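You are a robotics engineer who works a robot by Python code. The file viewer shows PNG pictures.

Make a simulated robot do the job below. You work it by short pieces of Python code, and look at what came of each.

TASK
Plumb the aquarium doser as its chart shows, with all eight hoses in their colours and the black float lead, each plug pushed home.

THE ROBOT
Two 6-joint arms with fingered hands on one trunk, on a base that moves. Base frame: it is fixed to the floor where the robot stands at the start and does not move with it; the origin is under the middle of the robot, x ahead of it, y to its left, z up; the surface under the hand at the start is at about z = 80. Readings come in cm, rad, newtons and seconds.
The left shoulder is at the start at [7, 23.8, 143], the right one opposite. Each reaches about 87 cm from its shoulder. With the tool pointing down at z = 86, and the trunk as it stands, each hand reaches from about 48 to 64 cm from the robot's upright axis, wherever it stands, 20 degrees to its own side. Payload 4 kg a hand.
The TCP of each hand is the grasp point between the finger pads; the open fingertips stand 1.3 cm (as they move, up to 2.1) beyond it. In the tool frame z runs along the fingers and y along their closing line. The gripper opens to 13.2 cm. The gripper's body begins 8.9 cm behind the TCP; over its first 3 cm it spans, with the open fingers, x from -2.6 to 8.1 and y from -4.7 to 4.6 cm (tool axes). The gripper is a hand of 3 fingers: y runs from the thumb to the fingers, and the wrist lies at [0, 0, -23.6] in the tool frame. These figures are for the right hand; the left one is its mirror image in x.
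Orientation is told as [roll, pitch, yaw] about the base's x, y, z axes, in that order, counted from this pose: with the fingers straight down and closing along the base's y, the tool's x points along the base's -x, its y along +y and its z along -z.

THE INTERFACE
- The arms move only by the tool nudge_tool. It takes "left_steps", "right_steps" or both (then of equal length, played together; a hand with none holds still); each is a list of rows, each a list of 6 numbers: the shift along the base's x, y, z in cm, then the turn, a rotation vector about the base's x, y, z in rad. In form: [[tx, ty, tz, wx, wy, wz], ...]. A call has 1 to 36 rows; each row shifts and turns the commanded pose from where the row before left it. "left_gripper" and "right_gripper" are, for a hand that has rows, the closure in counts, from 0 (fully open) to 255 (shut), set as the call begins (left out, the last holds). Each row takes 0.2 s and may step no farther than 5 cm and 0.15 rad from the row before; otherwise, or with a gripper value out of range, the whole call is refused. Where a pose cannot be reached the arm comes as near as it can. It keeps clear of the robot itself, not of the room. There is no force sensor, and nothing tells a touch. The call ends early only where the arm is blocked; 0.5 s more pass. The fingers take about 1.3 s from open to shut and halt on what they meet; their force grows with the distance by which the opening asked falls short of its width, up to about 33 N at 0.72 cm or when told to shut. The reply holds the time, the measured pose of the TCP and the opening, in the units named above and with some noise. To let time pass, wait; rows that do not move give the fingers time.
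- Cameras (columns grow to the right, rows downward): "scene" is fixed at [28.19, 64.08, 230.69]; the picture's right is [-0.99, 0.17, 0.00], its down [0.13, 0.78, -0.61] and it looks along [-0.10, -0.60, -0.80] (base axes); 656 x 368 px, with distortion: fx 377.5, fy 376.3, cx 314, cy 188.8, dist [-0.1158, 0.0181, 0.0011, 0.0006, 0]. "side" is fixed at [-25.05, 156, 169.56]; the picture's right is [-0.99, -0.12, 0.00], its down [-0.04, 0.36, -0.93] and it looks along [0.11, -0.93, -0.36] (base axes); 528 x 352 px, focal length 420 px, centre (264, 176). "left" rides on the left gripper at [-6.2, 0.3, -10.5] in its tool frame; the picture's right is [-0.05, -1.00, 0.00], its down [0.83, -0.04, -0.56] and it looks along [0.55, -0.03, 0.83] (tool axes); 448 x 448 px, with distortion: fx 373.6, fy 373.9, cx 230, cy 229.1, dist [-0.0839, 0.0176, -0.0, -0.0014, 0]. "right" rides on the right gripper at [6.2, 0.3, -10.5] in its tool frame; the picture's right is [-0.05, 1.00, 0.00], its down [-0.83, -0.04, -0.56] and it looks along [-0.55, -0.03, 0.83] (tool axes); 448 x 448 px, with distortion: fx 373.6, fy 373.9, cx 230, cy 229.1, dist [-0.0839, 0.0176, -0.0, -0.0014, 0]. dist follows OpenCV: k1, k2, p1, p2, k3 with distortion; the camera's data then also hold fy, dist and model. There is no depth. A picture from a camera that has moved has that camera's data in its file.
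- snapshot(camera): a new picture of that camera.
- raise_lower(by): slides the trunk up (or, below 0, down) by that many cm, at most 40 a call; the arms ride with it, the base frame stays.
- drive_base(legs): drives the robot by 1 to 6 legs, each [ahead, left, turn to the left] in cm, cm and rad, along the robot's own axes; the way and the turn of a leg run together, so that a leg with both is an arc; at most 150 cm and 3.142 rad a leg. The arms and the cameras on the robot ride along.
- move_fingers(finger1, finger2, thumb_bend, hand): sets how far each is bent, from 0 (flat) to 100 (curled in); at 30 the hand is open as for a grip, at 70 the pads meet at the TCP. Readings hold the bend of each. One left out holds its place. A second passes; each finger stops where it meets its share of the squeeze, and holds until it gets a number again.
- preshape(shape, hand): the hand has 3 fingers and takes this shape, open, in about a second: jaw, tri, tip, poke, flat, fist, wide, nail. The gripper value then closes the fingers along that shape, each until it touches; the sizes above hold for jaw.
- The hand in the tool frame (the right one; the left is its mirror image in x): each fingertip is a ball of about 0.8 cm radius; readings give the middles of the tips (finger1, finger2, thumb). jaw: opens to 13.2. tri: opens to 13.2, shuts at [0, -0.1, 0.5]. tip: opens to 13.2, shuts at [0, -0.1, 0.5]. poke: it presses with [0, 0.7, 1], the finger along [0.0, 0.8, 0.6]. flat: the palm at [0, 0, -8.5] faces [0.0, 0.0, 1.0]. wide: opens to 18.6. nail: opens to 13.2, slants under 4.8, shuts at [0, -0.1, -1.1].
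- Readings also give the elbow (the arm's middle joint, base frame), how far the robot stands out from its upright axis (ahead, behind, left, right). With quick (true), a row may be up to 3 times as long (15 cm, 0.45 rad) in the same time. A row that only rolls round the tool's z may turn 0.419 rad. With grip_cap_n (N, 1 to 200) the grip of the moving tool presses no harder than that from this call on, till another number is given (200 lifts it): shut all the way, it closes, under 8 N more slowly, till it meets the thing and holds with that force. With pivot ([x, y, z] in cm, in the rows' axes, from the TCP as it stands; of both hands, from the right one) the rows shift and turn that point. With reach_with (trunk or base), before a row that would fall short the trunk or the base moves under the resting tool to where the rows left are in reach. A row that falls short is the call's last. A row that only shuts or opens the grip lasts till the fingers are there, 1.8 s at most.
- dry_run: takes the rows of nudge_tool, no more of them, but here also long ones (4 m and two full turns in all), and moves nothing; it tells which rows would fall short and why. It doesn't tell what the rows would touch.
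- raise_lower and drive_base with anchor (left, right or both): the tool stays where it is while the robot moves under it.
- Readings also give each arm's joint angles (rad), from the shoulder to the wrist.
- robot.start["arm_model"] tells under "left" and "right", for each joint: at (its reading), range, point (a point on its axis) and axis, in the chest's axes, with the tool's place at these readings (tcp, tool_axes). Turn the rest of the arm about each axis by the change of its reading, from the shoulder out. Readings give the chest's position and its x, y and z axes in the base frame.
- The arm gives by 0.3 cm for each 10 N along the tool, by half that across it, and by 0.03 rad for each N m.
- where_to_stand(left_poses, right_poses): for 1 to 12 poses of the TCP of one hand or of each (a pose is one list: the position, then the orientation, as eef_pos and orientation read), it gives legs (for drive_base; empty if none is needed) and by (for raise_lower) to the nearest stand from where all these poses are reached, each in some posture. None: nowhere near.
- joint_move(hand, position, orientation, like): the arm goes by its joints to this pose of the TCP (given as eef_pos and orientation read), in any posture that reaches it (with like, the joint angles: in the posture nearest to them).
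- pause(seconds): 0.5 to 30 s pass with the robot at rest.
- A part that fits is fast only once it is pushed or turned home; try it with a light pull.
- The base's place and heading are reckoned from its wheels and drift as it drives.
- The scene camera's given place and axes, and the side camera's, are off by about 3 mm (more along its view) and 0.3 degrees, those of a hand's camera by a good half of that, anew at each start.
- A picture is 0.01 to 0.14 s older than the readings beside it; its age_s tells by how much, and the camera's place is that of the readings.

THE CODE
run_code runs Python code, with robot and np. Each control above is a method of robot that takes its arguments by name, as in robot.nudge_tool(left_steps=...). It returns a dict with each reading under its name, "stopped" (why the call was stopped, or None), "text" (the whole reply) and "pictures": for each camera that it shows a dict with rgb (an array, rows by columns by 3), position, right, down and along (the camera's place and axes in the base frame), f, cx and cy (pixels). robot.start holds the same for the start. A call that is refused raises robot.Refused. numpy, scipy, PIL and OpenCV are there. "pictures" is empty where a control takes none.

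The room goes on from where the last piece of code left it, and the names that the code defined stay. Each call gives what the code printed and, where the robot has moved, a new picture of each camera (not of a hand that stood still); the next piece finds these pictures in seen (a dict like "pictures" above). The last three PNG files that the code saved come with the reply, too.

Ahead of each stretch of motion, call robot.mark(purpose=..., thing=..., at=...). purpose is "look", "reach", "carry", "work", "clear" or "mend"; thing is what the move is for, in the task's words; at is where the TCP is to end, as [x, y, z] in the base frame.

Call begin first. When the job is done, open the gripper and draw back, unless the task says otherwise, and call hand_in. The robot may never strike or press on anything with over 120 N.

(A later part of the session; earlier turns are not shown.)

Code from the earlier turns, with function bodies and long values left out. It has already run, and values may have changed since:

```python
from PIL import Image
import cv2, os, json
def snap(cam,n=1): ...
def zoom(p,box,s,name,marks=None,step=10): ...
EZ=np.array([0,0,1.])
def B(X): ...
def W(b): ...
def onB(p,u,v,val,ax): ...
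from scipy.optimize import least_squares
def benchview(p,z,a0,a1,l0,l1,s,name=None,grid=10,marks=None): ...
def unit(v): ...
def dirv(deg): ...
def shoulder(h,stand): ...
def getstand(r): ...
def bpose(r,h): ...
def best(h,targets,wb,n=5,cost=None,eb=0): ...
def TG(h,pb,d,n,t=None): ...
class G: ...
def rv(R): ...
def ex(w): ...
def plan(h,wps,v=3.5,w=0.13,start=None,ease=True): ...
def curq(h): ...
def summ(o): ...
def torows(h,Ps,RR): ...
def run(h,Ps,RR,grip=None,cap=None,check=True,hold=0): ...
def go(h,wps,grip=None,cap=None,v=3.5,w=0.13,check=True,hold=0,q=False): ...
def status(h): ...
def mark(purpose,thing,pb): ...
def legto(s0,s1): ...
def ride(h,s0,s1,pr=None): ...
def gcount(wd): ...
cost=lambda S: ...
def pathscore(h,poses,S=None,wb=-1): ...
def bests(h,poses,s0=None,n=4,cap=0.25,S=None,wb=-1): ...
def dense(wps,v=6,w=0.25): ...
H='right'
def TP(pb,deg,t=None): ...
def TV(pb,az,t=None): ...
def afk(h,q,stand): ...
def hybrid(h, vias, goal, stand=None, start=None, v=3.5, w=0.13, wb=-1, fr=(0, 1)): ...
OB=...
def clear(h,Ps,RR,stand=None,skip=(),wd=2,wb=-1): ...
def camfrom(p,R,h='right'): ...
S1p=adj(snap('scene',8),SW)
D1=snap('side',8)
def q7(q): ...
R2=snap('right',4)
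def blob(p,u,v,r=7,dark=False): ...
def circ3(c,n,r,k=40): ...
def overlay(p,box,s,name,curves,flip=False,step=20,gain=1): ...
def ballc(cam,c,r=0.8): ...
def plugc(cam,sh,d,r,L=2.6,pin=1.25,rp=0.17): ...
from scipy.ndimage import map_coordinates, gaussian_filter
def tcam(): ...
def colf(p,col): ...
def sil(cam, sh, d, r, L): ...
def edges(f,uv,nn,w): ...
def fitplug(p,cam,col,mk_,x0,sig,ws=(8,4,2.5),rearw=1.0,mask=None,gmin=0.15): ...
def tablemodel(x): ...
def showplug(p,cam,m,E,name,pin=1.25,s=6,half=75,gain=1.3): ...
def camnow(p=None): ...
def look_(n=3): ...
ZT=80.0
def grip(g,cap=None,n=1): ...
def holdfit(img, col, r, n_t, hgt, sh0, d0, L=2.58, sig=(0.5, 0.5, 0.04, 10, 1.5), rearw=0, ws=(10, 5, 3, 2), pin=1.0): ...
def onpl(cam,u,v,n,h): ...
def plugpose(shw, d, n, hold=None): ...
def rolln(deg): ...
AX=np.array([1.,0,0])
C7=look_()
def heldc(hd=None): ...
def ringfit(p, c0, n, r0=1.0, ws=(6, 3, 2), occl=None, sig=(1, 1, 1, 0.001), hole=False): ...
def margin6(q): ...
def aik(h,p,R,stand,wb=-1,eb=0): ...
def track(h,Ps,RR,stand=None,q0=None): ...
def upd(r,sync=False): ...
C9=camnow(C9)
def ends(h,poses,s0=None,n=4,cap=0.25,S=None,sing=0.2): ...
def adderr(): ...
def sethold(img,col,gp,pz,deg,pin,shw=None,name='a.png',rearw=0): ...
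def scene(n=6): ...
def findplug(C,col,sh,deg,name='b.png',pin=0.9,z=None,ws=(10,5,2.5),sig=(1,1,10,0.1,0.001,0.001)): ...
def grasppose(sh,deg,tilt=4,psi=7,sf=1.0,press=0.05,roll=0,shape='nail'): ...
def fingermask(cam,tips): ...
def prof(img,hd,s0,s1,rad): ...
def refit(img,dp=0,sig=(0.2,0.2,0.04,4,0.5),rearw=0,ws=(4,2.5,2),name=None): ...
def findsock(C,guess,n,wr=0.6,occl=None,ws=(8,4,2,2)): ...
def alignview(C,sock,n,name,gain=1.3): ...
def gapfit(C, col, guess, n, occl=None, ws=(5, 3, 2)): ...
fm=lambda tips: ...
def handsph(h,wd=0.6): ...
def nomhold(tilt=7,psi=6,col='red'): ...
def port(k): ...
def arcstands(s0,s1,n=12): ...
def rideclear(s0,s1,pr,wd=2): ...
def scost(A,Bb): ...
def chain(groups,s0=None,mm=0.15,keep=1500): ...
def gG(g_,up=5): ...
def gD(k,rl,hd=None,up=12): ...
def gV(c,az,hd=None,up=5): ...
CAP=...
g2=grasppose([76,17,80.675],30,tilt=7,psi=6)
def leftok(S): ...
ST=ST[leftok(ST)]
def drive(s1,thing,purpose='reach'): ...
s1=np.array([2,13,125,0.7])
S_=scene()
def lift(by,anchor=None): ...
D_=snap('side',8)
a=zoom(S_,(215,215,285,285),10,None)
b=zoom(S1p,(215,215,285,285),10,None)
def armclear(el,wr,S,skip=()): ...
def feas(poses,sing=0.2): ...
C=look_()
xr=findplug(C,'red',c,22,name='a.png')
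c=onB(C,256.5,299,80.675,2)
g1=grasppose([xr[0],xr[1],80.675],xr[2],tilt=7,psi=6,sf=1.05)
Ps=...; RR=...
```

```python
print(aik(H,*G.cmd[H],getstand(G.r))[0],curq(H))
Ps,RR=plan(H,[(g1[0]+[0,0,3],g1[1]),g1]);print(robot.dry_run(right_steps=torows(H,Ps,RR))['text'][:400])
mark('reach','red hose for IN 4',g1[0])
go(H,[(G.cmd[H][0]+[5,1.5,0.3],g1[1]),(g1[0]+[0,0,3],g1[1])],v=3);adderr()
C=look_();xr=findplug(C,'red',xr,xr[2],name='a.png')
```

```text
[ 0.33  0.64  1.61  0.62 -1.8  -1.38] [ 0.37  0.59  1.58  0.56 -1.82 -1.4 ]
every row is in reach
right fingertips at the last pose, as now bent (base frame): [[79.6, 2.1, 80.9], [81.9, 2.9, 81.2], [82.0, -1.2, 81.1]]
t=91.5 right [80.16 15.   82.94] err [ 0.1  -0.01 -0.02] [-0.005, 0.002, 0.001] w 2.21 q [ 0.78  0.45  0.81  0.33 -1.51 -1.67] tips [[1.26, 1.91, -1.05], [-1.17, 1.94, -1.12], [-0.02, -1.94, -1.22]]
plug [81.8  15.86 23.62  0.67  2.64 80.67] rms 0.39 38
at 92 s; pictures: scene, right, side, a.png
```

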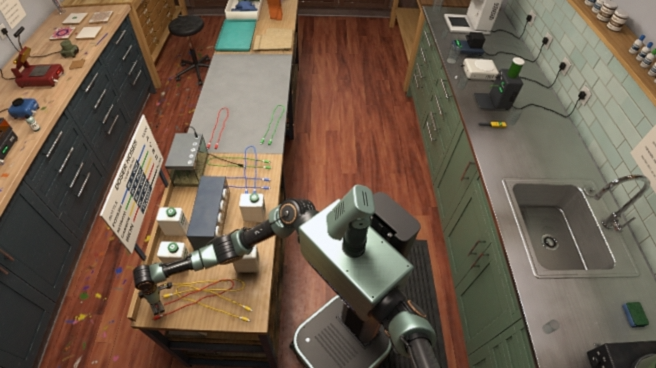

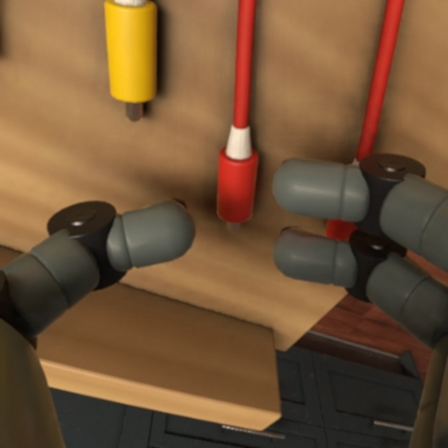

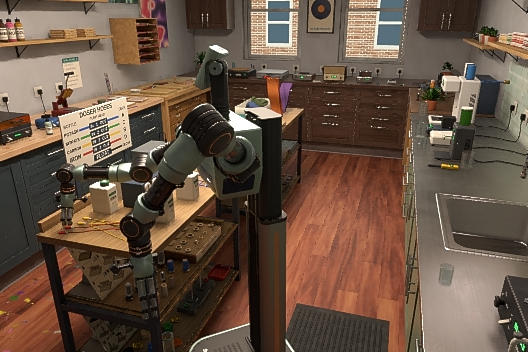

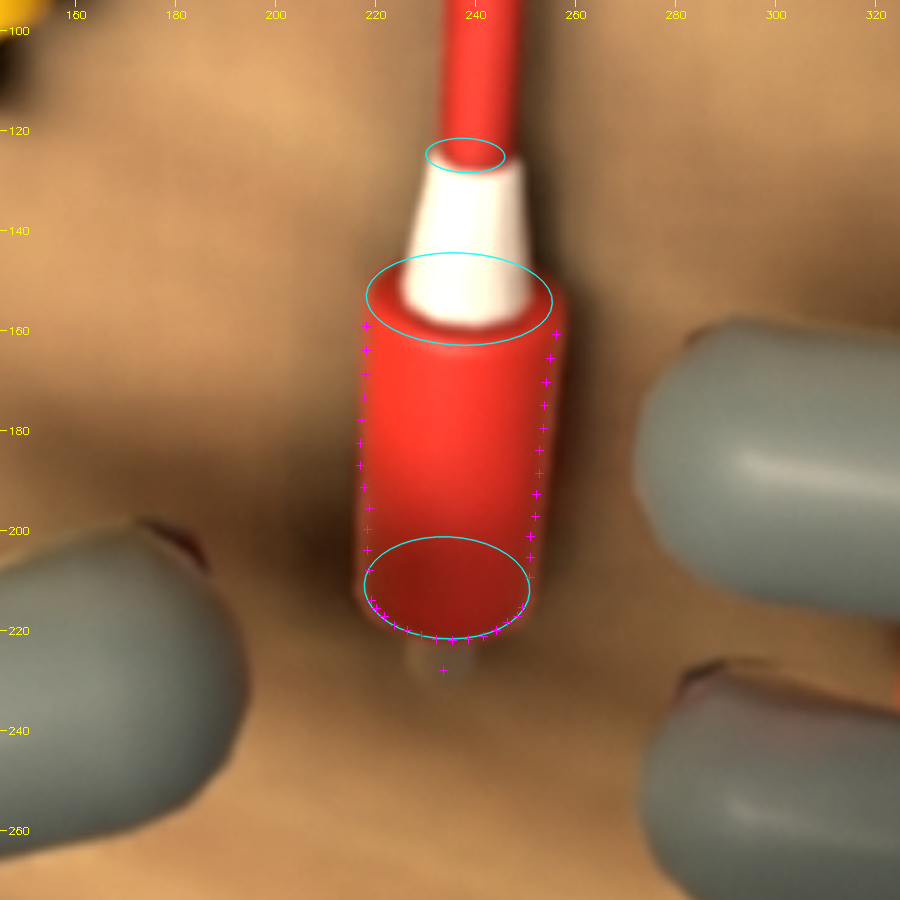

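```python
C=look_(10)
for v in(165,190,210):
    print(v,'L',C['rgb'][v,212:223].tolist());print(v,'R',C['rgb'][v,250:263].tolist())
print('yel',C['rgb'][50,102:114].tolist(),'\n',C['rgb'][50,151:163].tolist())
Image.fromarray(np.hstack([zoom(C,(95,0,175,130),8,None),zoom(C,(200,110,280,240),8,None)])).save('a.png')
```

```text
165 L [[118, 86, 55], [117, 85, 54], [115, 83, 53], [116, 82, 52], [121, 80, 51], [133, 75, 48], [150, 67, 43], [169, 57, 37], [183, 51, 33], [192, 48, 31], [198, 47, 31]]
165 R [[156, 34, 23], [150, 33, 22], [143, 32, 21], [135, 32, 20], [128, 33, 20], [120, 36, 22], [108, 39, 24], [88, 35, 21], [63, 26, 12], [48, 23, 10], [47, 27, 14], [50, 30, 17], [56, 36, 21]]
190 L [[63, 41, 23], [62, 41, 23], [61, 39, 21], [63, 36, 19], [76, 36, 19], [101, 42, 26], [126, 45, 30], [139, 42, 27], [146, 38, 24], [151, 37, 23], [155, 37, 23]]
190 R [[128, 29, 19], [120, 28, 18], [114, 31, 20], [106, 34, 23], [90, 33, 21], [67, 24, 12], [53, 20, 8], [52, 24, 11], [54, 27, 14], [56, 30, 16], [59, 34, 19], [63, 39, 23], [66, 42, 25]]
210 L [[45, 26, 12], [44, 25, 11], [44, 24, 9], [50, 25, 9], [70, 35, 18], [91, 46, 28], [97, 43, 25], [95, 35, 18], [95, 30, 15], [95, 28, 14], [96, 25, 13]]
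210 R [[105, 35, 22], [100, 40, 26], [87, 41, 26], [70, 37, 20], [60, 36, 19], [61, 40, 22], [64, 42, 24], [67, 45, 26], [70, 47, 27], [72, 49, 29], [74, 51, 30], [77, 53, 31], [78, 55, 33]]
yel [[151, 115, 80], [150, 114, 79], [150, 114, 77], [151, 113, 69], [164, 124, 61], [195, 150, 58], [222, 173, 48], [235, 182, 33], [240, 186, 24], [242, 188, 21], [244, 190, 21], [245, 191, 22]] 
 [[154, 106, 12], [142, 95, 12], [128, 84, 13], [117, 75, 18], [103, 66, 22], [75, 47, 15], [44, 24, 3], [27, 13, 0], [26, 14, 3], [30, 18, 8], [36, 24, 12], [43, 30, 18]]
at 92 s; pictures: a.png
```

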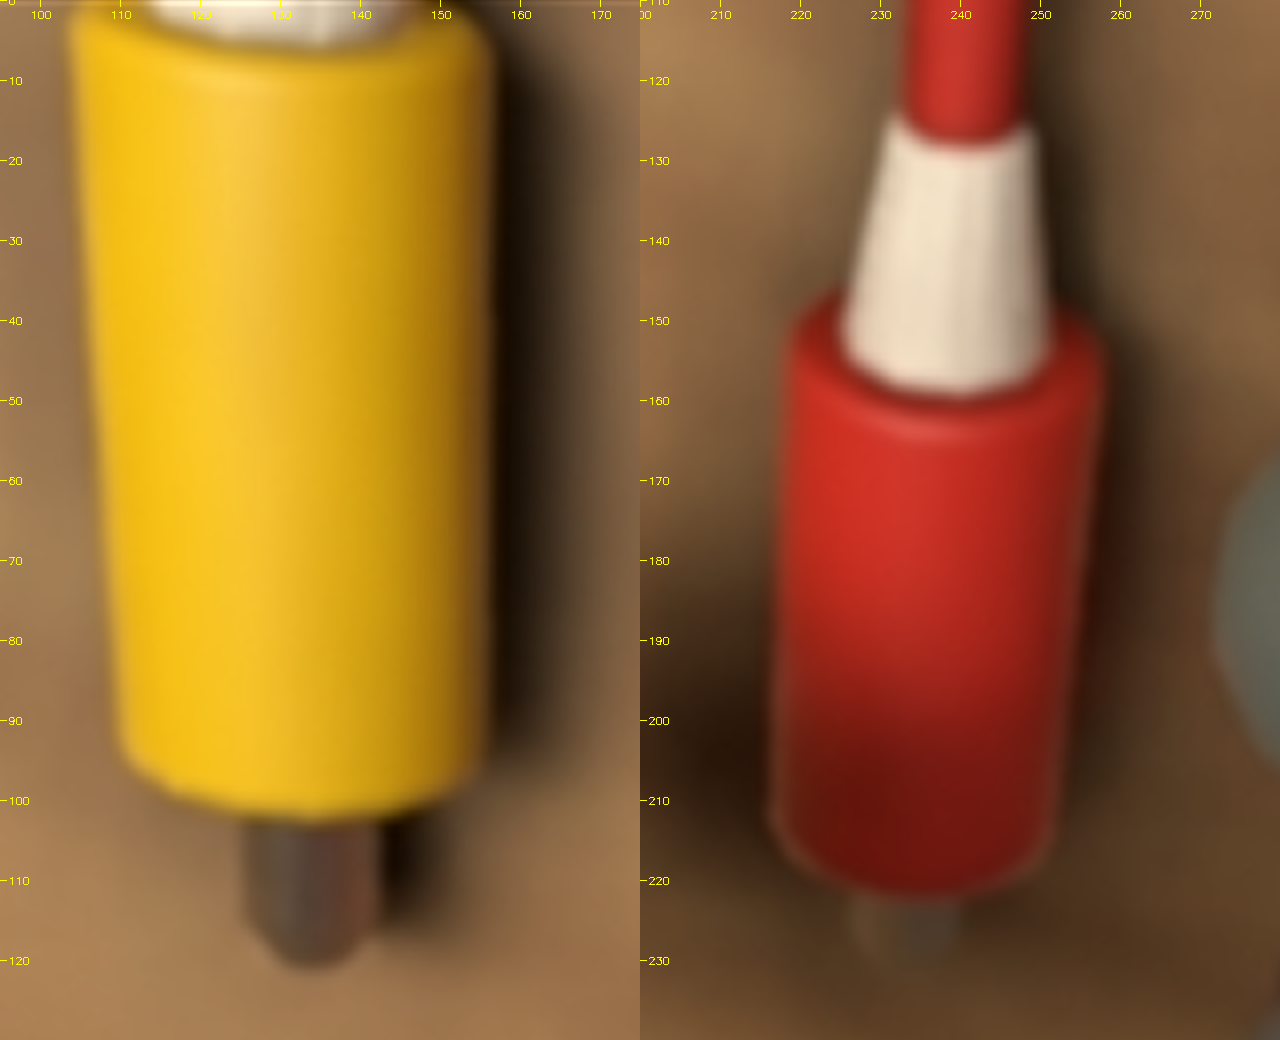

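```python
def edgesRGB(img,uv,nn,w):
    t=np.arange(-w-1,w+1.01,0.25);X=uv[:,None,:]+nn[:,None,:]*t[None,:,None]
    v=np.stack([map_coordinates(img[...,k],[X[...,1],X[...,0]],order=1,mode='nearest') for k in range(3)],-1)
    g=np.linalg.norm(v[:,8:]-v[:,:-8],axis=-1);tt=t[4:-4];k=g.argmax(1);out=[]
    for i in range(len(uv)):
        m=np.abs(tt-tt[k[i]])<=1.3;ww=np.clip(g[i]-0.6*g[i,k[i]],0,None)*m;out.append((ww*tt).sum()/(ww.sum()+1e-9))
    return uv+nn*np.array(out)[:,None],g.max(1)
_fitplug=fitplug
def fitplug(p,cam,col,mk_,x0,sig,ws=(8,4,2.5),rearw=1.0,mask=None,gmin=0.15):
    x,E,e=_fitplug(p,cam,col,mk_,x0,sig,ws,rearw,mask,gmin)
    if col=='black': return x,E,e
    img=gaussian_filter(np.sqrt(p['rgb'].astype(float)+10),(0.4,0.4,0));sig=np.array(sig,float)
    for w in(2.5,1.75):
        uv,nn,K=sil(cam,*mk_(x));E,g=edgesRGB(img,uv,nn,w);wt=np.clip(g/max(np.percentile(g,60),1e-6),0,1)*(g>0.5)*np.where(K==2,rearw,1)
        if mask is not None: wt=wt*mask(uv)
        s=least_squares(lambda y:np.r_[((sil(cam,*mk_(y))[0]-E)*nn).sum(1)*wt/0.5,(y-x0)/sig],x,loss='soft_l1',x_scale=sig);x=s.x
    return x,E[wt>0.3],float(np.sqrt(np.mean((s.fun[:len(E)][wt>0.3]*0.5)**2)))
def tablemodel(x): return W([x[0],x[1],x[5]]),W(dirv(x[2])),x[3],x[4]
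x,E,e=fitplug(C,C,'red',tablemodel,[xr[0],xr[1],xr[2],0.72,2.64,80.72],[1,1,10,0.1,0.001,0.001],rearw=0);print(x,e);a=showplug(C,C,tablemodel(x),E,None,pin=0.9,half=70,s=5,gain=1)
c=onB(C,133,94,80.72,2);x,E,e=fitplug(C,C,'yellow',tablemodel,[c[0],c[1],15,0.72,2.64,80.72],[1,1,10,0.1,0.001,0.001],rearw=0);print(x,e);b=showplug(C,C,tablemodel(x),E,None,pin=0.9,half=70,s=5,gain=1)
Image.fromarray(np.hstack([a,b])).save('a.png')
x,E,e=fitplug(C7,C7,'blue',tablemodel,[49.75,-41.2,88,0.72,2.64,80.72],[1,1,10,0.1,0.2,0.001]);print('blue',x,e)
x,E,e=fitplug(C9,C9,'red',tablemodel,[70.55,-73.05,86,0.72,2.64,80.72],[1,1,10,0.1,0.2,0.001]);print('red',x,e)
```

```text
[81.74 15.81 21.62  0.72  2.64 80.72] 0.3365623996284479
[78.77 10.8  18.24  0.73  2.64 80.72] 0.22820065605510687
blue [ 49.78 -41.26 101.02   0.71   2.68  80.72] 0.24019937433759833
red [ 70.62 -73.04  86.61   0.67   2.67  80.72] 0.2354657637324319
at 92 s; pictures: a.png
```

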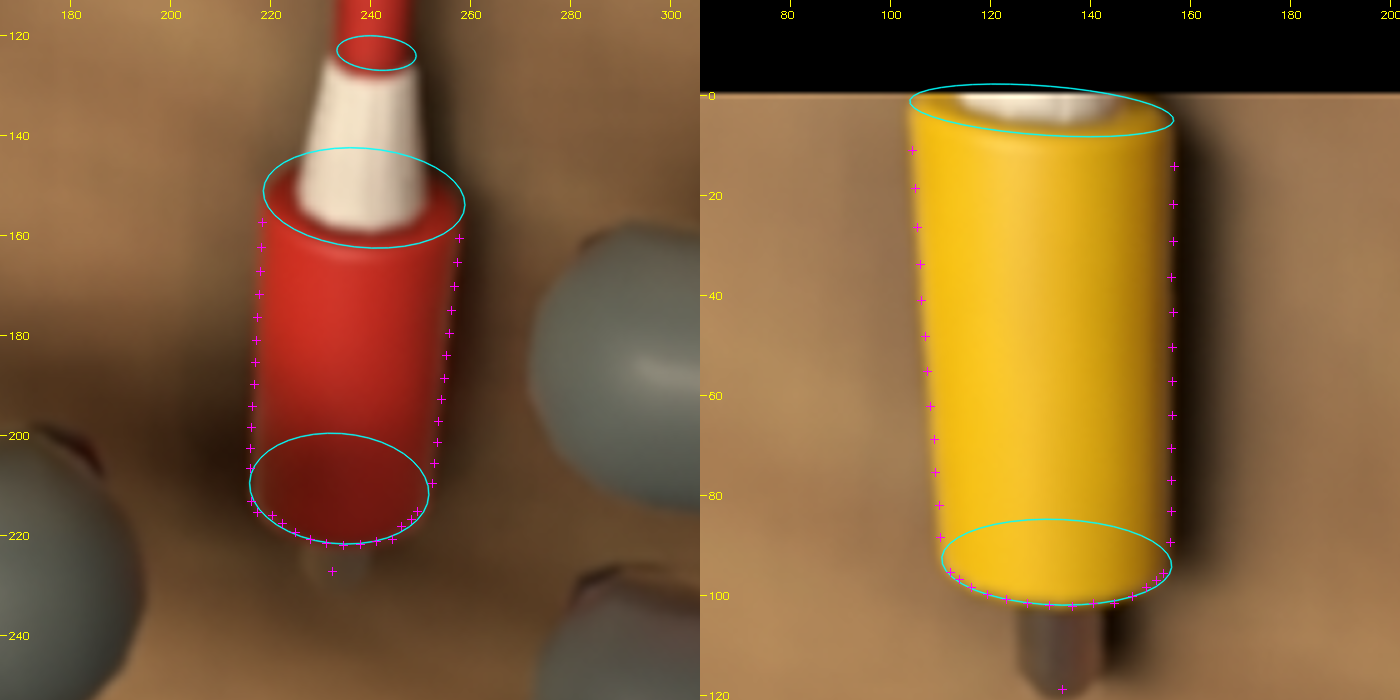

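```python
RP={'black':0.678,'red':0.725,'blue':0.725,'green':0.725,'yellow':0.725};PIN={'black':1.38,'red':1.0,'blue':1.0,'green':1.0,'yellow':1.0}
def findplug(C,col,sh,deg,name='b.png',z=None,ws=(10,5,2.5),sig=(1,1,10,0.1,0.001,0.001)):
    x,E,e=fitplug(C,C,col,tablemodel,[sh[0],sh[1],deg,RP[col],2.64,z or ZT+RP[col]],sig,ws=ws,rearw=0,mask=fingermask(tcam(),G.r['right_fingertips']));print('plug',x,'rms %.2f'%e,len(E))
    G.im=showplug(C,C,tablemodel(x),E,name,pin=PIN[col]-0.1,half=90,s=4,gain=1.2);return x
def sethold(img,col,gp,pz,deg,shw,name='a.png'):
    Rp=gp[1];n_t=Rp.T@EZ;hgt=shw[2]-pz;pin=PIN[col]
    sh0=Rp.T@(np.array(shw)-(gp[0]+G.off));d0=Rp.T@dirv(deg)
    m,im=holdfit(img,col,RP[col],n_t,hgt,sh0,d0,L=2.64,sig=(0.3,0.3,0.03,8,1.0),ws=(10,5,2.5,2),pin=pin,rearw=0)
    G.hold=dict(sh=m[0],d=m[1],n=unit(n_t-m[1]*(n_t@m[1])),r=RP[col],pin=pin,col=col,L=2.64);seat()
    if name: Image.fromarray(im).save(name)
    return im
def seat():
    hd=G.hold;T=np.array(G.r['right_fingertips'])
    print('tips s',np.round((hd['sh']-T)@hd['d'],2),'above',np.round((T-hd['sh'])@hd['n'],2),'yaw %.1f tilt %.1f'%(np.degrees(np.arcsin(-hd['d'][1])),np.degrees(np.arcsin(hd['d'][2]))))
def descend(x,col,**kw):
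    G.gp=grasppose([x[0],x[1],x[5]],x[2],**kw);gp=G.gp
    go(H,[(gp[0]+[0,0,0.9],gp[1]),gp],v=1.4);G.Cd=look_();G.xd=findplug(G.Cd,col,x,x[2],name=None,z=x[5],ws=(6,3,2));G.imd=G.im
def close(col,up=3.0,back=(0,0)):
    gp=G.gp;x=G.xd
    grip(255,6);pz=bpose(G.r,H)[0][2];p,R=G.cmd[H]
    run(H,np.array([p+[0,0,0.5],p+[0,0,1.2],p+[back[0]*.5,back[1]*.5,2.1],p+[back[0],back[1],up]]),np.array([R]*4),grip=255,cap=200);status(H)
    G.Ch=look_(4);pz=0.5*pz+0.5*(gp[0][2]+G.off[2])
    im=sethold(G.Ch,col,gp,pz,x[2],[x[0],x[1],x[5]],name=None);adderr()
    Image.fromarray(np.hstack([G.imd,cv2.resize(im,(720,720))])).save('a.png')
xr=findplug(C,'red',xr,22,name=None)
descend(xr,'red',tilt=7,psi=6,sf=1.05,press=0.15)
Image.fromarray(G.imd).save('a.png')
```

```text
plug [81.74 15.81 21.62  0.72  2.64 80.72] rms 0.34 38
t=92.8 right [79.89 14.98 80.19] err [ 0.08 -0.05  0.33] [0.005, 0.006, -0.0] w 2.22 q [ 0.78  0.44  0.72  0.32 -1.42 -1.68] tips [[1.26, 1.91, -1.05], [-1.17, 1.94, -1.12], [-0.02, -1.94, -1.22]]
plug [81.46 15.61 22.5   0.71  2.64 80.72] rms 0.25 38
at 93 s; pictures: scene, right, side, a.png
```

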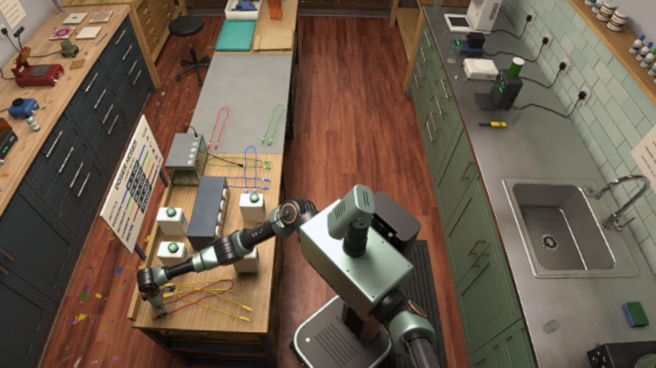

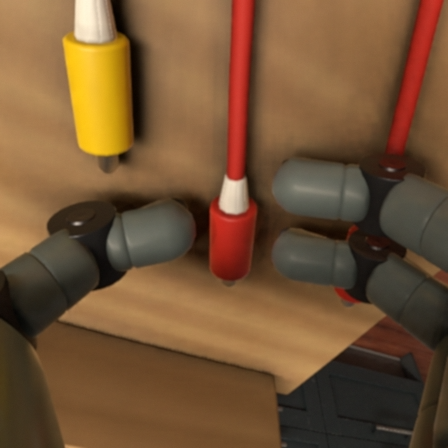

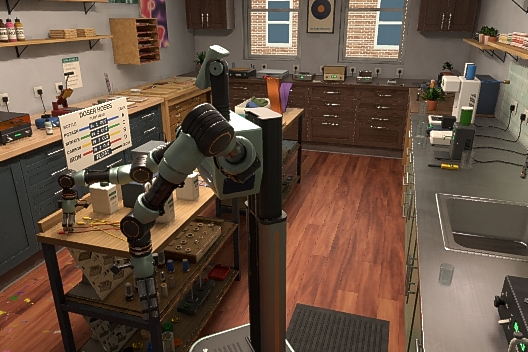

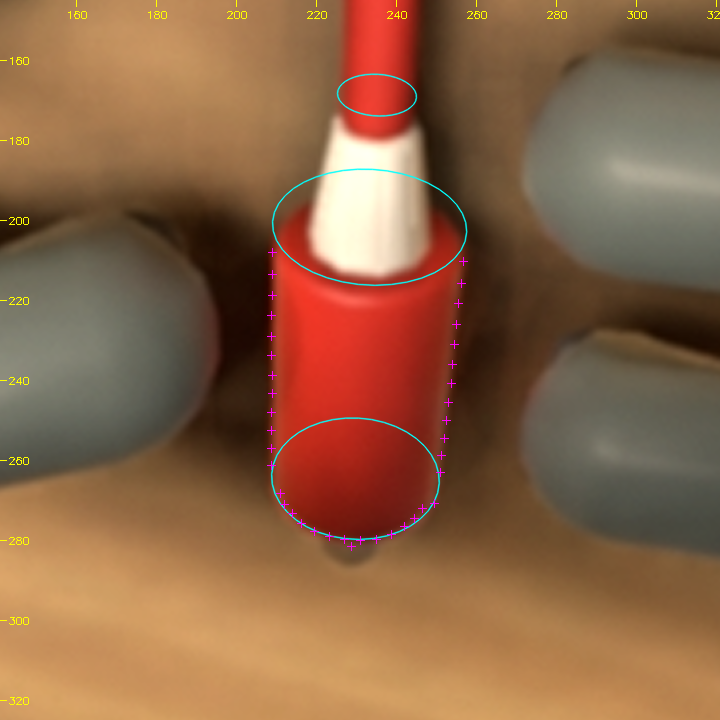

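```python
p,R=G.cmd[H];lat=np.cross(EZ,dirv(22.5));p2=p-lat*0.15-dirv(22.5)*0.1
run(H,np.array([p2]),np.array([R]),grip=gcount(1.45),cap=200,hold=2);status(H)
G.Cd=look_();G.xd=findplug(G.Cd,'red',G.xd,22.5,name='a.png',ws=(6,3,2));G.imd=G.im
```

```text
t=93.9 right [79.73 14.88 79.73] err [-0.04  0.03 -0.13] [-0.004, 0.004, 0.001] w 1.25 q [ 0.77  0.44  0.73  0.32 -1.42 -1.68] tips [[1.27, 1.35, -1.05], [-1.19, 1.46, -1.08], [0.05, -1.57, -1.19]]
plug [81.94 15.89 24.6   0.74  2.64 80.73] rms 0.36 33
at 94 s; pictures: scene, right, side, a.png
```

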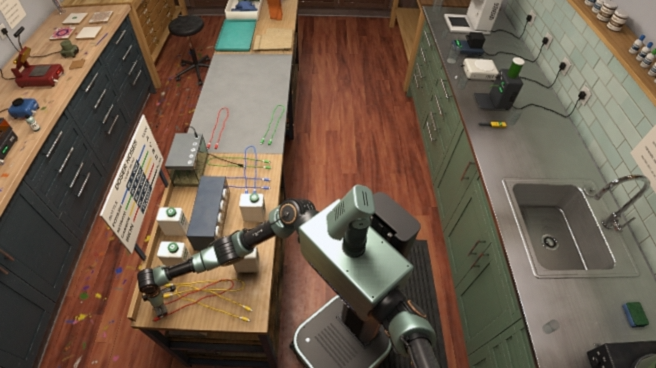

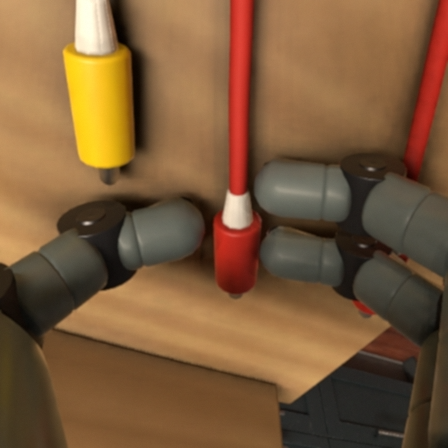

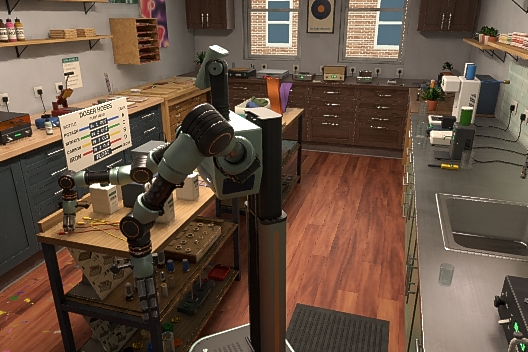

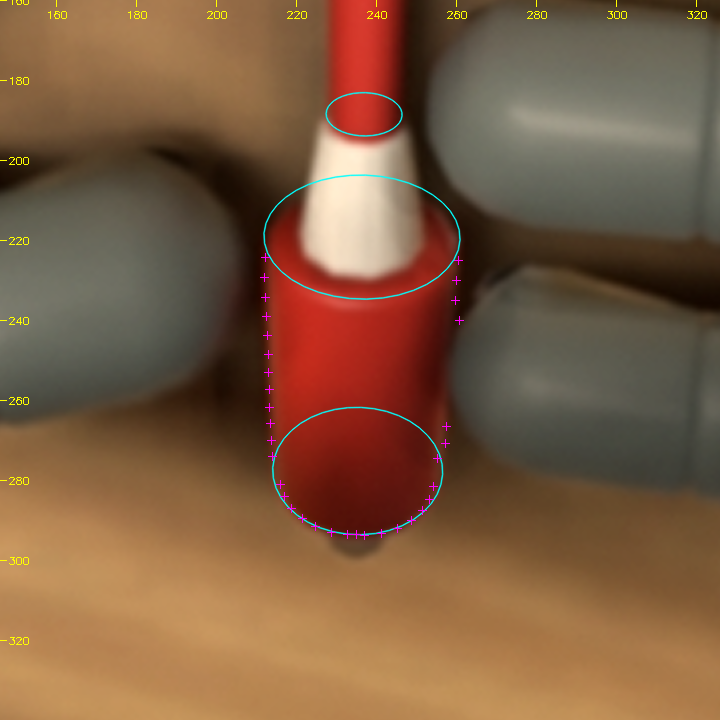

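```python
p,R=G.cmd[H];p2=p+dirv(22.5)*0.15+np.cross(EZ,dirv(22.5))*0.05
run(H,np.array([p2]),np.array([R]));G.gp=(p2,R);G.xd[2]=22.5
mark('carry','red hose to IN 4',port('in4')-AX*2.2)
def close(col,up=3.0,back=(0,0),pzs=None):
    gp=G.gp;x=G.xd
    grip(255,6);pz=bpose(G.r,H)[0][2];p,R=G.cmd[H];G.Cc=look_()
    run(H,np.array([p+[0,0,0.5],p+[0,0,1.2],p+[back[0]*.5,back[1]*.5,2.1],p+[back[0],back[1],up]]),np.array([R]*4),grip=255,cap=200);status(H)
    G.Ch=look_(4);pz=np.mean([pz]+(pzs or [gp[0][2]+G.off[2]]));print('pick z',pz)
    im=sethold(G.Ch,col,gp,pz,x[2],[x[0],x[1],x[5]],name=None);adderr()
    Image.fromarray(np.hstack([G.imd,cv2.resize(im,(720,720))])).save('a.png')
close('red',pzs=[79.73,bpose(G.r,H)[0][2]])
```

```text
t=96.0 right [79.71 15.06 79.71] err [-0.18  0.11 -0.15] [-0.005, 0.005, 0.001] w 0.91 q [ 0.78  0.43  0.72  0.31 -1.42 -1.68] tips [[1.18, 1.1, -1.12], [-1.11, 1.2, -1.13], [-0.03, -1.34, -1.34]]
t=97.3 right [79.81 15.16 82.77] err [-0.09  0.21 -0.09] [-0.004, 0.003, 0.002] w 0.59 q [ 0.76  0.45  0.84  0.33 -1.52 -1.66] tips [[1.21, 1.03, -1.21], [-1.11, 1.2, -1.13], [0.01, -1.12, -1.25]]
pick z 79.72666666666667
hold [-0.11  0.   -0.04  2.18 -0.75] rms 0.58 n 22 sh [-2.2  -0.09 -0.68] d [-0.99 -0.05  0.14]
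tips s [3.5  1.2  2.21] above [0.06 0.3  0.27] yaw 2.9 tilt 7.7
at 97 s; pictures: scene, right, side, a.png
```

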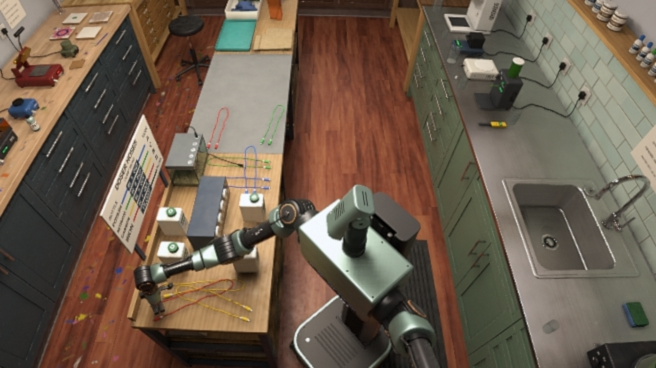

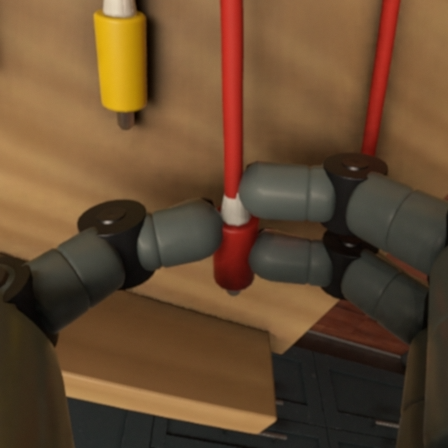

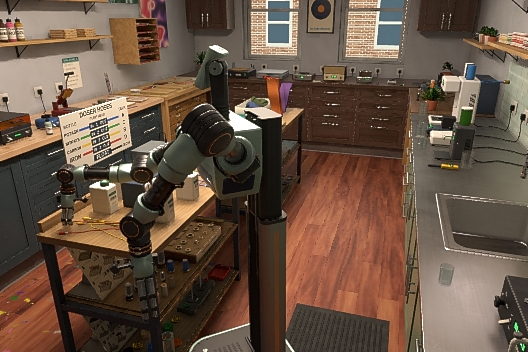

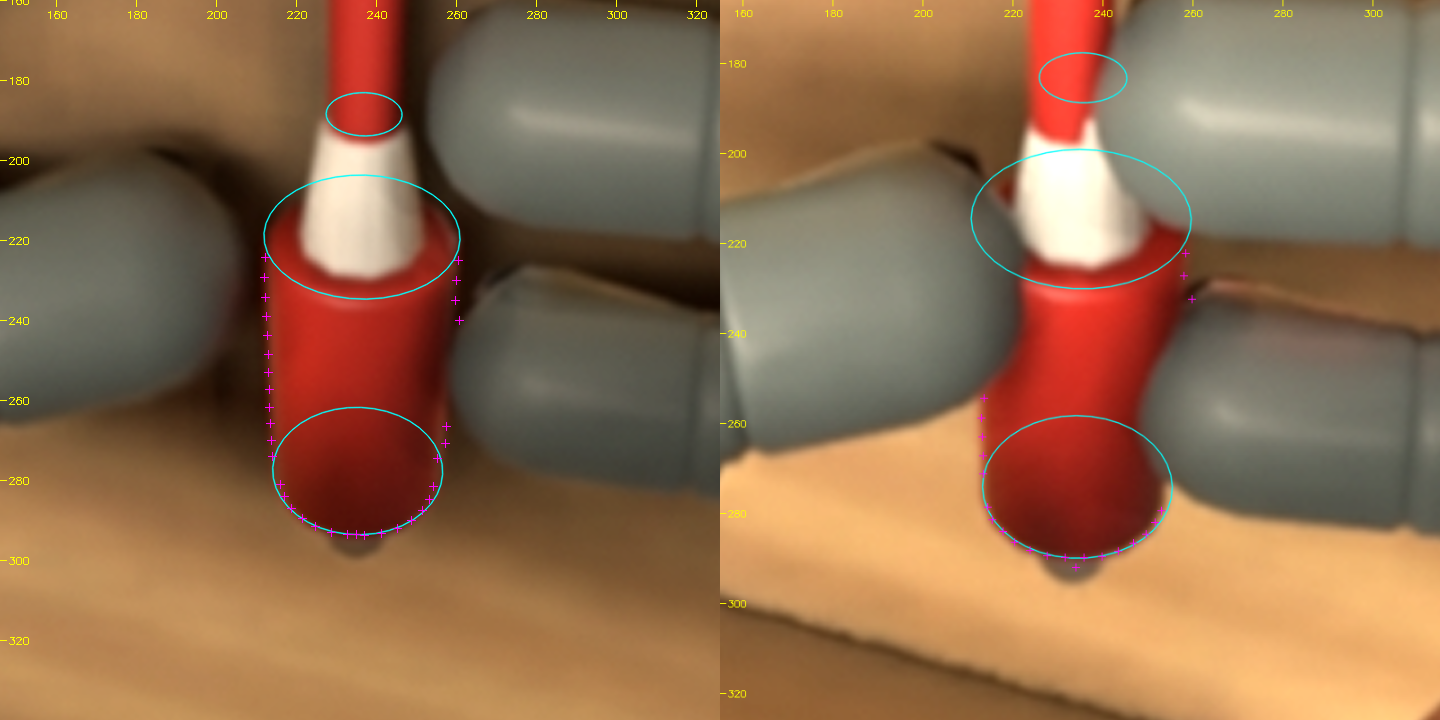

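```python
def gD(k,rl,hd=None,up=12): a=plugpose(port(k),AX,rolln(rl),hd or nomhold());return [a,(a[0]+[-1.5,0,0],a[1]),(a[0]+[-1.5,0,up],a[1])]
s0=getstand(G.r)
for Hh in(137,143,149):
    s=s0.copy();s[2]=Hh
    print(Hh,chain([gD('in4',-16,G.hold)],s0=s))
for az in(200,230,260):
    print(az,chain([gD('in4',-16,G.hold),gG(g2),gV(CAP['IRON'],az)]))
a=plugpose(port('in4'),AX,rolln(-16));b=(a[0]-AX*1.6,a[1]);print(clear(H,[a[0],b[0]],[a[1],b[1]],stand=[-4,-10,143,0.3],wd=0.6))
```

```text
Traceback (most recent call last):
  File "code73", line 6, in <module>
    print(Hh,chain([gD('in4',-16,G.hold)],s0=s))
             ~~~~~^^^^^^^^^^^^^^^^^^^^^^^^^^^^^
  File "code62", line 15, in chain
    M=feas(poses);i=np.where(M>mm)[0]
  File "code66", line 13, in feas
    k=m>0;cl=np.zeros(len(i));cl[k]=armclear(el[k],wr[k],ST[i][k]);m=np.minimum(m,(cl-1.5)*0.1)
                                                   ~~^^^
IndexError: boolean index did not match indexed array along axis 0; size of axis is 3 but size of corresponding boolean axis is 41658
at 97 s; pictures: none, as the robot has not moved
```

```python
def feas(poses,sing=0.2):
    M=np.full(len(ST),9.);i=np.arange(len(ST))
    for p,R in poses:
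        q,m,el,wr=aik(H,p,R,ST[i],-1);m=np.minimum(np.minimum(m,np.abs(q[:,4])-sing),1.3-q[:,1]);wr=np.broadcast_to(wr,el.shape)
        k=m>0;cl=np.zeros(len(i));cl[k]=armclear(el[k],wr[k],ST[i][k]);m=np.minimum(m,(cl-1.0)*0.1)
        M[i]=np.minimum(M[i],m);i=i[M[i]>0]
    return M
for Hh in(137,143,149):
    s=s0.copy();s[2]=Hh
    print(Hh,chain([gD('in4',-16,G.hold)],s0=s))
for az in(200,230,260):
    print(az,chain([gD('in4',-16,G.hold),gG(g2),gV(CAP['IRON'],az)]))
a=plugpose(port('in4'),AX,rolln(-16));b=(a[0]-AX*1.6,a[1]);print(clear(H,[a[0],b[0]],[a[1],b[1]],stand=[-4,-10,143,0.3],wd=0.6))
```

```text
137 ([([-8.0, 0.0, 137.0, 0.3], 0.31)], 38.30121612548828)
143 ([([-4.0, 0.0, 143.0, 0.3], 0.31)], 37.2479248046875)
149 ([([-2.0, -3.0, 149.0, 0.4], 0.28)], 36.62215507017874)
200 ([([-8.0, 12.0, 128.0, 0.2], 0.27), ([0.0, 18.0, 128.0, 0.4], 0.15), ([-2.0, 18.0, 149.0, 0.4], 0.16)], 112.75980206773198)
230 ([([-8.0, 12.0, 128.0, 0.2], 0.27), ([2.0, 15.0, 128.0, 0.4], 0.25), ([-14.0, -6.0, 128.0, 0.1], 0.25)], 117.28350459135287)
260 ([([-8.0, 12.0, 128.0, 0.2], 0.27), ([4.0, 18.0, 128.0, 0.3], 0.29), ([-8.0, 12.0, 128.0, 0.1], 0.2)], 104.60270768622992)
{'heads': (-0.3, 0, 7), 'doser': (0.3, 0, 1), 'FR': (1.4, 1, 23), 'cFR': (3.1, 1, 27)}
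at 97 s; pictures: none, as the robot has not moved
```

```python
HEADS=[np.array([l,90.9]) for l in(-14.1,-21.0,-27.9,-34.8)]
_clear=clear
def clear(h,Ps,RR,stand=None,skip=(),wd=0.6,wb=-1):
    res=_clear(h,Ps,RR,stand,tuple(skip)+('heads',),wd,wb);L=handsph(h,wd);best=(9,)
    for i,(p,R) in enumerate(zip(Ps,RR)):
        C=p+L[:,:3]@R.T
        for c in HEADS:
            d=np.hypot(np.maximum(np.linalg.norm(C[:,1:]-c,axis=1)-2.5,0),np.maximum(57.25-C[:,0],0))-L[:,3]
            if d.min()<best[0]:best=(round(float(d.min()),2),i,int(d.argmin()))
    if best[0]<4:res['heads']=best
    return res
s1=np.array([-4,-2,143,0.33]);print([aik(H,*t,s1)[1] for t in gD('in4',-14,G.hold)])
lift(16.5)
s0=getstand(G.r);pr=ride(H,s1,s0,TP([58,-26,101],-40,np.radians(7)));print(pr[0],aik(H,*pr,s0)[:2],rideclear(s0,s1,pr))
Ps,RR=plan(H,[pr],v=3,w=0.11);print(summ(track(H,Ps,RR)),clear(H,Ps,RR))
run(H,Ps,RR);status(H)
C=look_();S_=scene()
Image.fromarray(np.hstack([cv2.resize(zoom(C,(160,140,320,320),4,None),(747,840)),benchview(S_,80.5,30,100,-40,30,12)])).save('a.png')
```

```text
[np.float64(0.5135343763261074), np.float64(0.5824253439514587), np.float64(0.8087324829337104)]
t=99.9 right [79.8  15.06 99.21] err [-0.09  0.1  -0.15] [-0.005, 0.005, 0.003] w 0.58 q [ 0.75  0.45  0.86  0.33 -1.52 -1.65] tips [[1.21, 1.03, -1.21], [-1.11, 1.2, -1.13], [0.01, -1.12, -1.25]]
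[ -0.    12.89 143.04   0.69]
[ 66.48  12.47 101.04] (array([ 0.24,  0.55,  1.68,  0.46, -1.83, -0.51]), np.float64(0.17718854498337921)) ({}, 'base front 28.7', 'left hand', array([ 24.  ,  45.09, 112.04]))
rows 9 minmargin 0.18@8 maxstep 0.15 endq [ 0.24  0.55  1.68  0.46 -1.83 -0.51] elbowz 117 {}
t=102.6 right [ 66.2   12.61 101.08] err [-0.28  0.14  0.04] [-0.002, -0.001, 0.004] w 0.58 q [ 0.28  0.5   1.67  0.39 -1.86 -0.53] tips [[1.21, 1.03, -1.21], [-1.11, 1.2, -1.13], [0.01, -1.12, -1.25]]
at 103 s; pictures: scene, right, left, side, a.png
```

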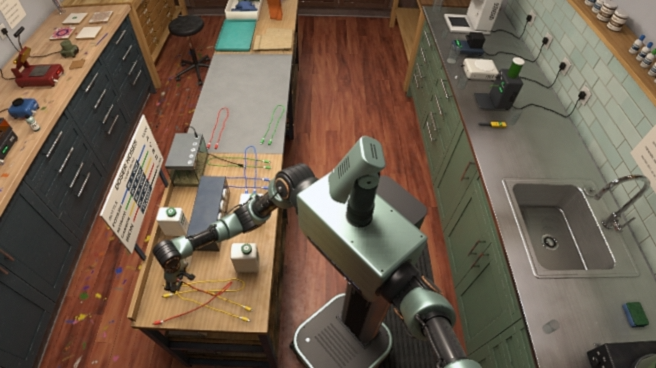

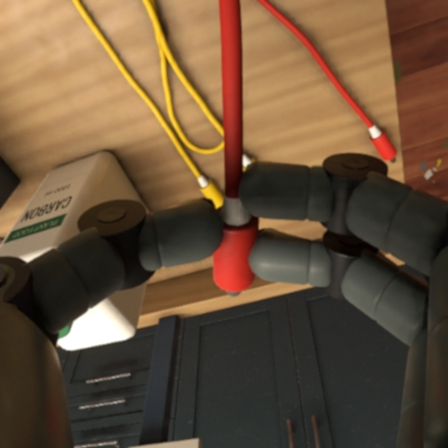

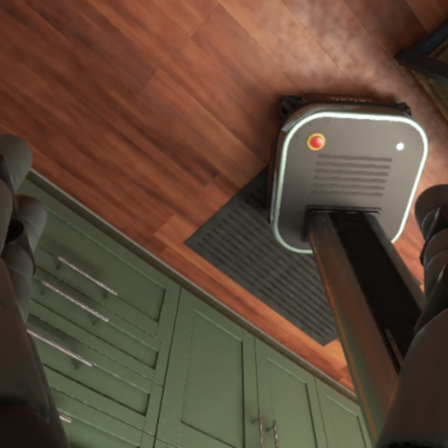

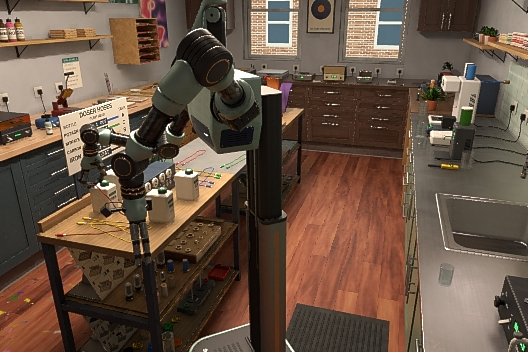

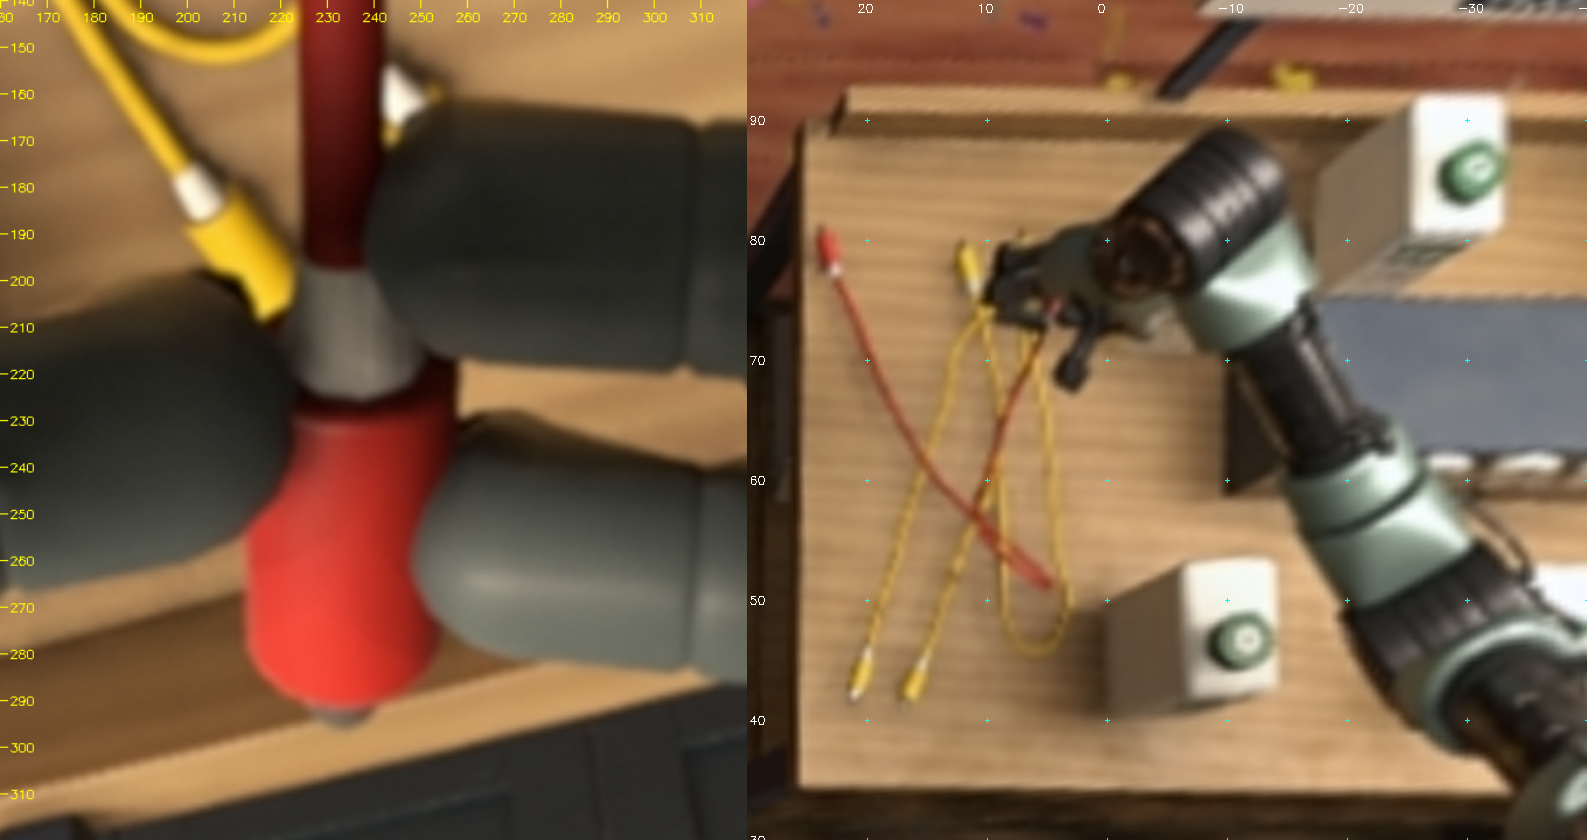

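```python
CAP={'IRON':np.array([43.1,-29.3,96.7]),'POTASH':np.array([43.5,-3.7,96.7]),'CARBON':np.array([74.5,-4.3,96.7]),'NITRATE':np.array([78.1,-21.3,96.7])}
drive(s1,'red hose to IN 4',None);status(H)
C=look_();S_=scene()
Image.fromarray(np.hstack([cv2.resize(zoom(C,(0,0,448,448),2,None,step=40),(840,840)),benchview(S_,80.5,30,100,-45,30,12)])).save('a.png')
```

```text
stand [ -4.14  -1.56 143.05   0.33] t 104.8 hand [ 57.8  -25.3  101.27]
t=104.8 right [ 57.8  -25.3  101.27] err [0. 0. 0.] [0.0, 0.0, 0.0] w 0.59 q [ 0.25  0.54  1.69  0.44 -1.84 -0.52] tips [[1.21, 1.03, -1.21], [-1.11, 1.2, -1.13], [0.01, -1.12, -1.25]]
at 105 s; pictures: scene, right, left, side, a.png
```

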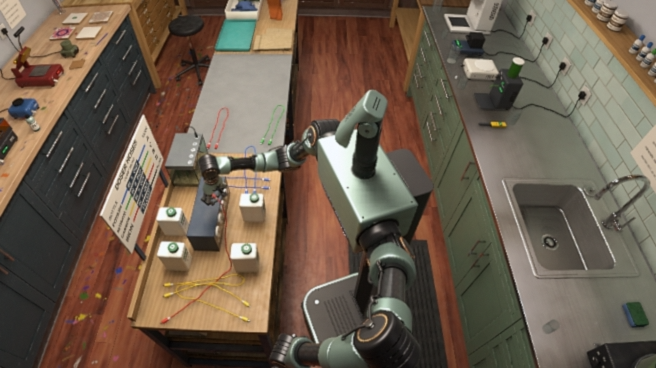

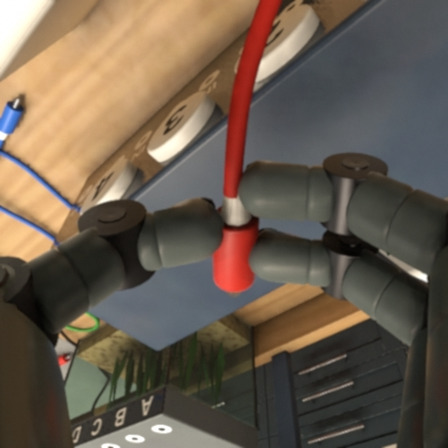

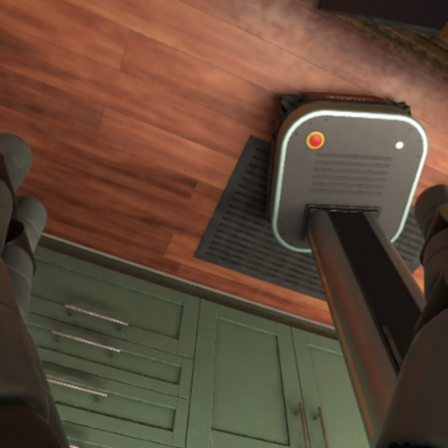

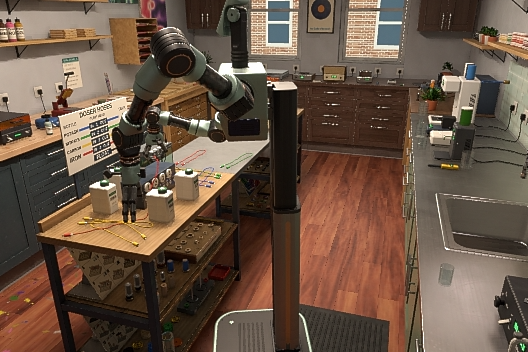

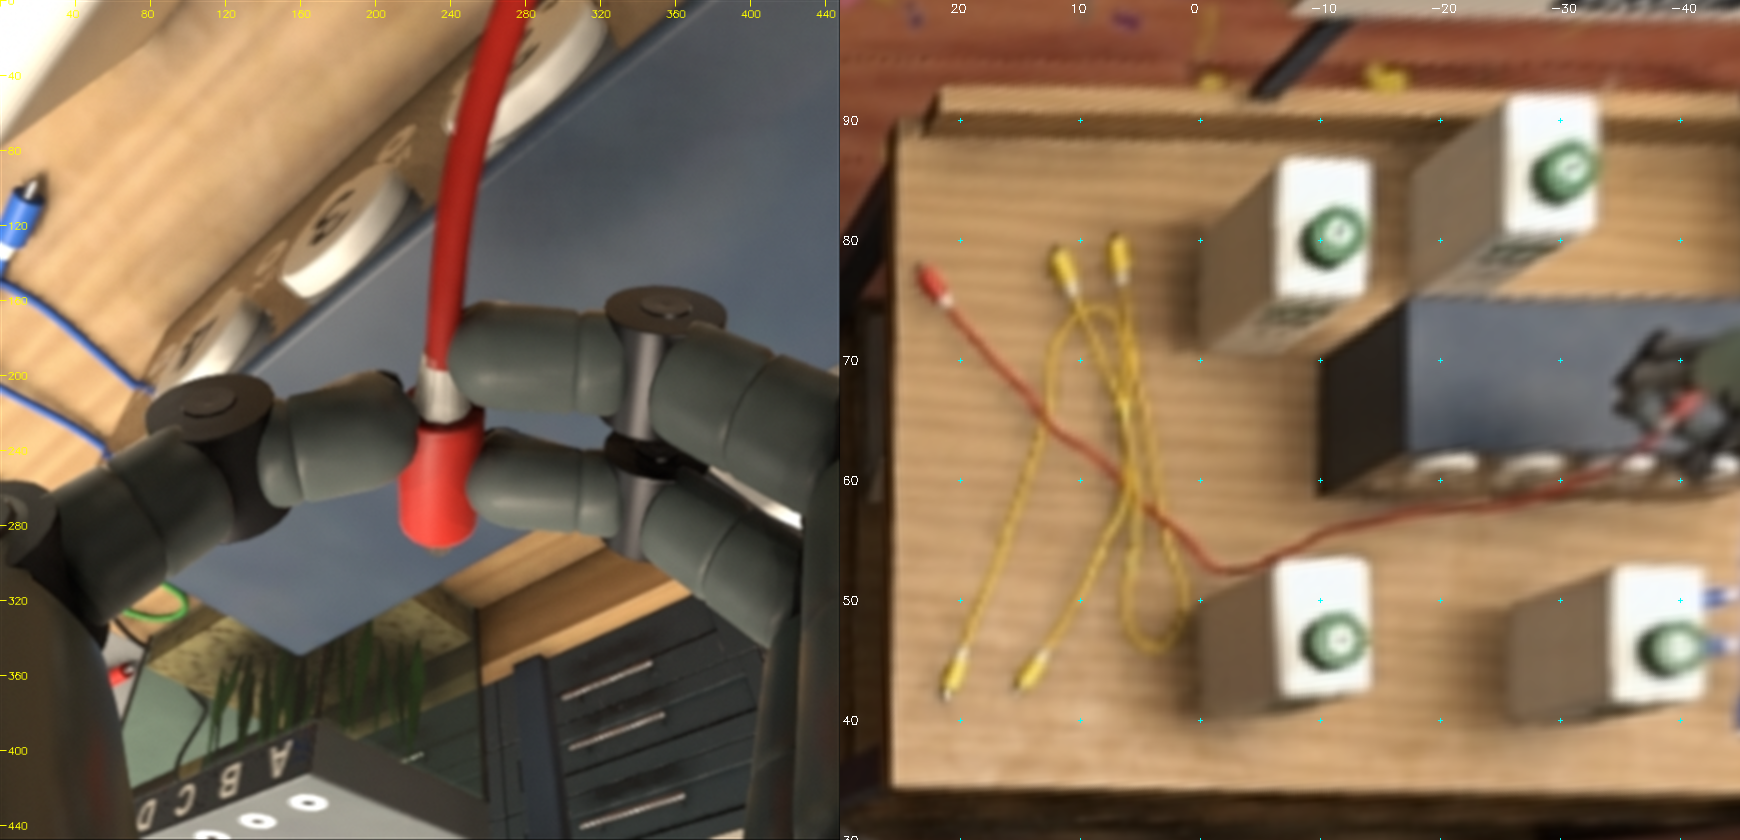

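```python
print('A',onB(C,161,429,97,2),'B',onB(C,137,438.5,97,2),'doser BRT',onB(C,160,350,94,2),'front edge',onB(C,135,196,94,2),onB(C,377,0,94,2),'bottle',onB(C,0,78,94.2,2),onB(C,55,0,94.2,2),'blue',onB(C,17,103,80.7,2))
print('R2 corners',[onB(R2,448-1-u/2.5,448-1-v/2.5,94,2) for u,v in((437,1010),(630,856),(140,735))])
t=plugpose([55.6,-22.5,91.5],dirv(-6),EZ)
Ps,RR=plan(H,[plugpose([55.8,-22.5,97.5],dirv(-12),EZ),t],v=2.5,w=0.11);print(summ(track(H,Ps,RR)),clear(H,Ps,RR))
```

```text
A [ 75.28 -50.21  97.  ] B [ 75.34 -53.99  97.  ] doser BRT [ 68.96 -43.53  94.  ] front edge [ 57.64 -32.47  94.  ] [ 58.  -17.6  94. ] bottle [ 49.23 -31.71  94.2 ] [ 49.28 -27.13  94.2 ] blue [ 48.88 -41.73  80.7 ]
R2 corners [array([ 57.24, -44.06,  94.  ]), array([ 68.08, -44.06,  94.  ]), array([ 68.04, -13.55,  94.  ])]
rows 9 minmargin 0.17@0 maxstep 0.10 endq [ 0.03  0.43  1.65  0.38 -1.53 -1.15] elbowz 114 {'FR': (2.1, 8, 18), 'doser': (2.6, 7, 5), 'heads': (1.67, 8, 5)}
at 105 s; pictures: none, as the robot has not moved
```

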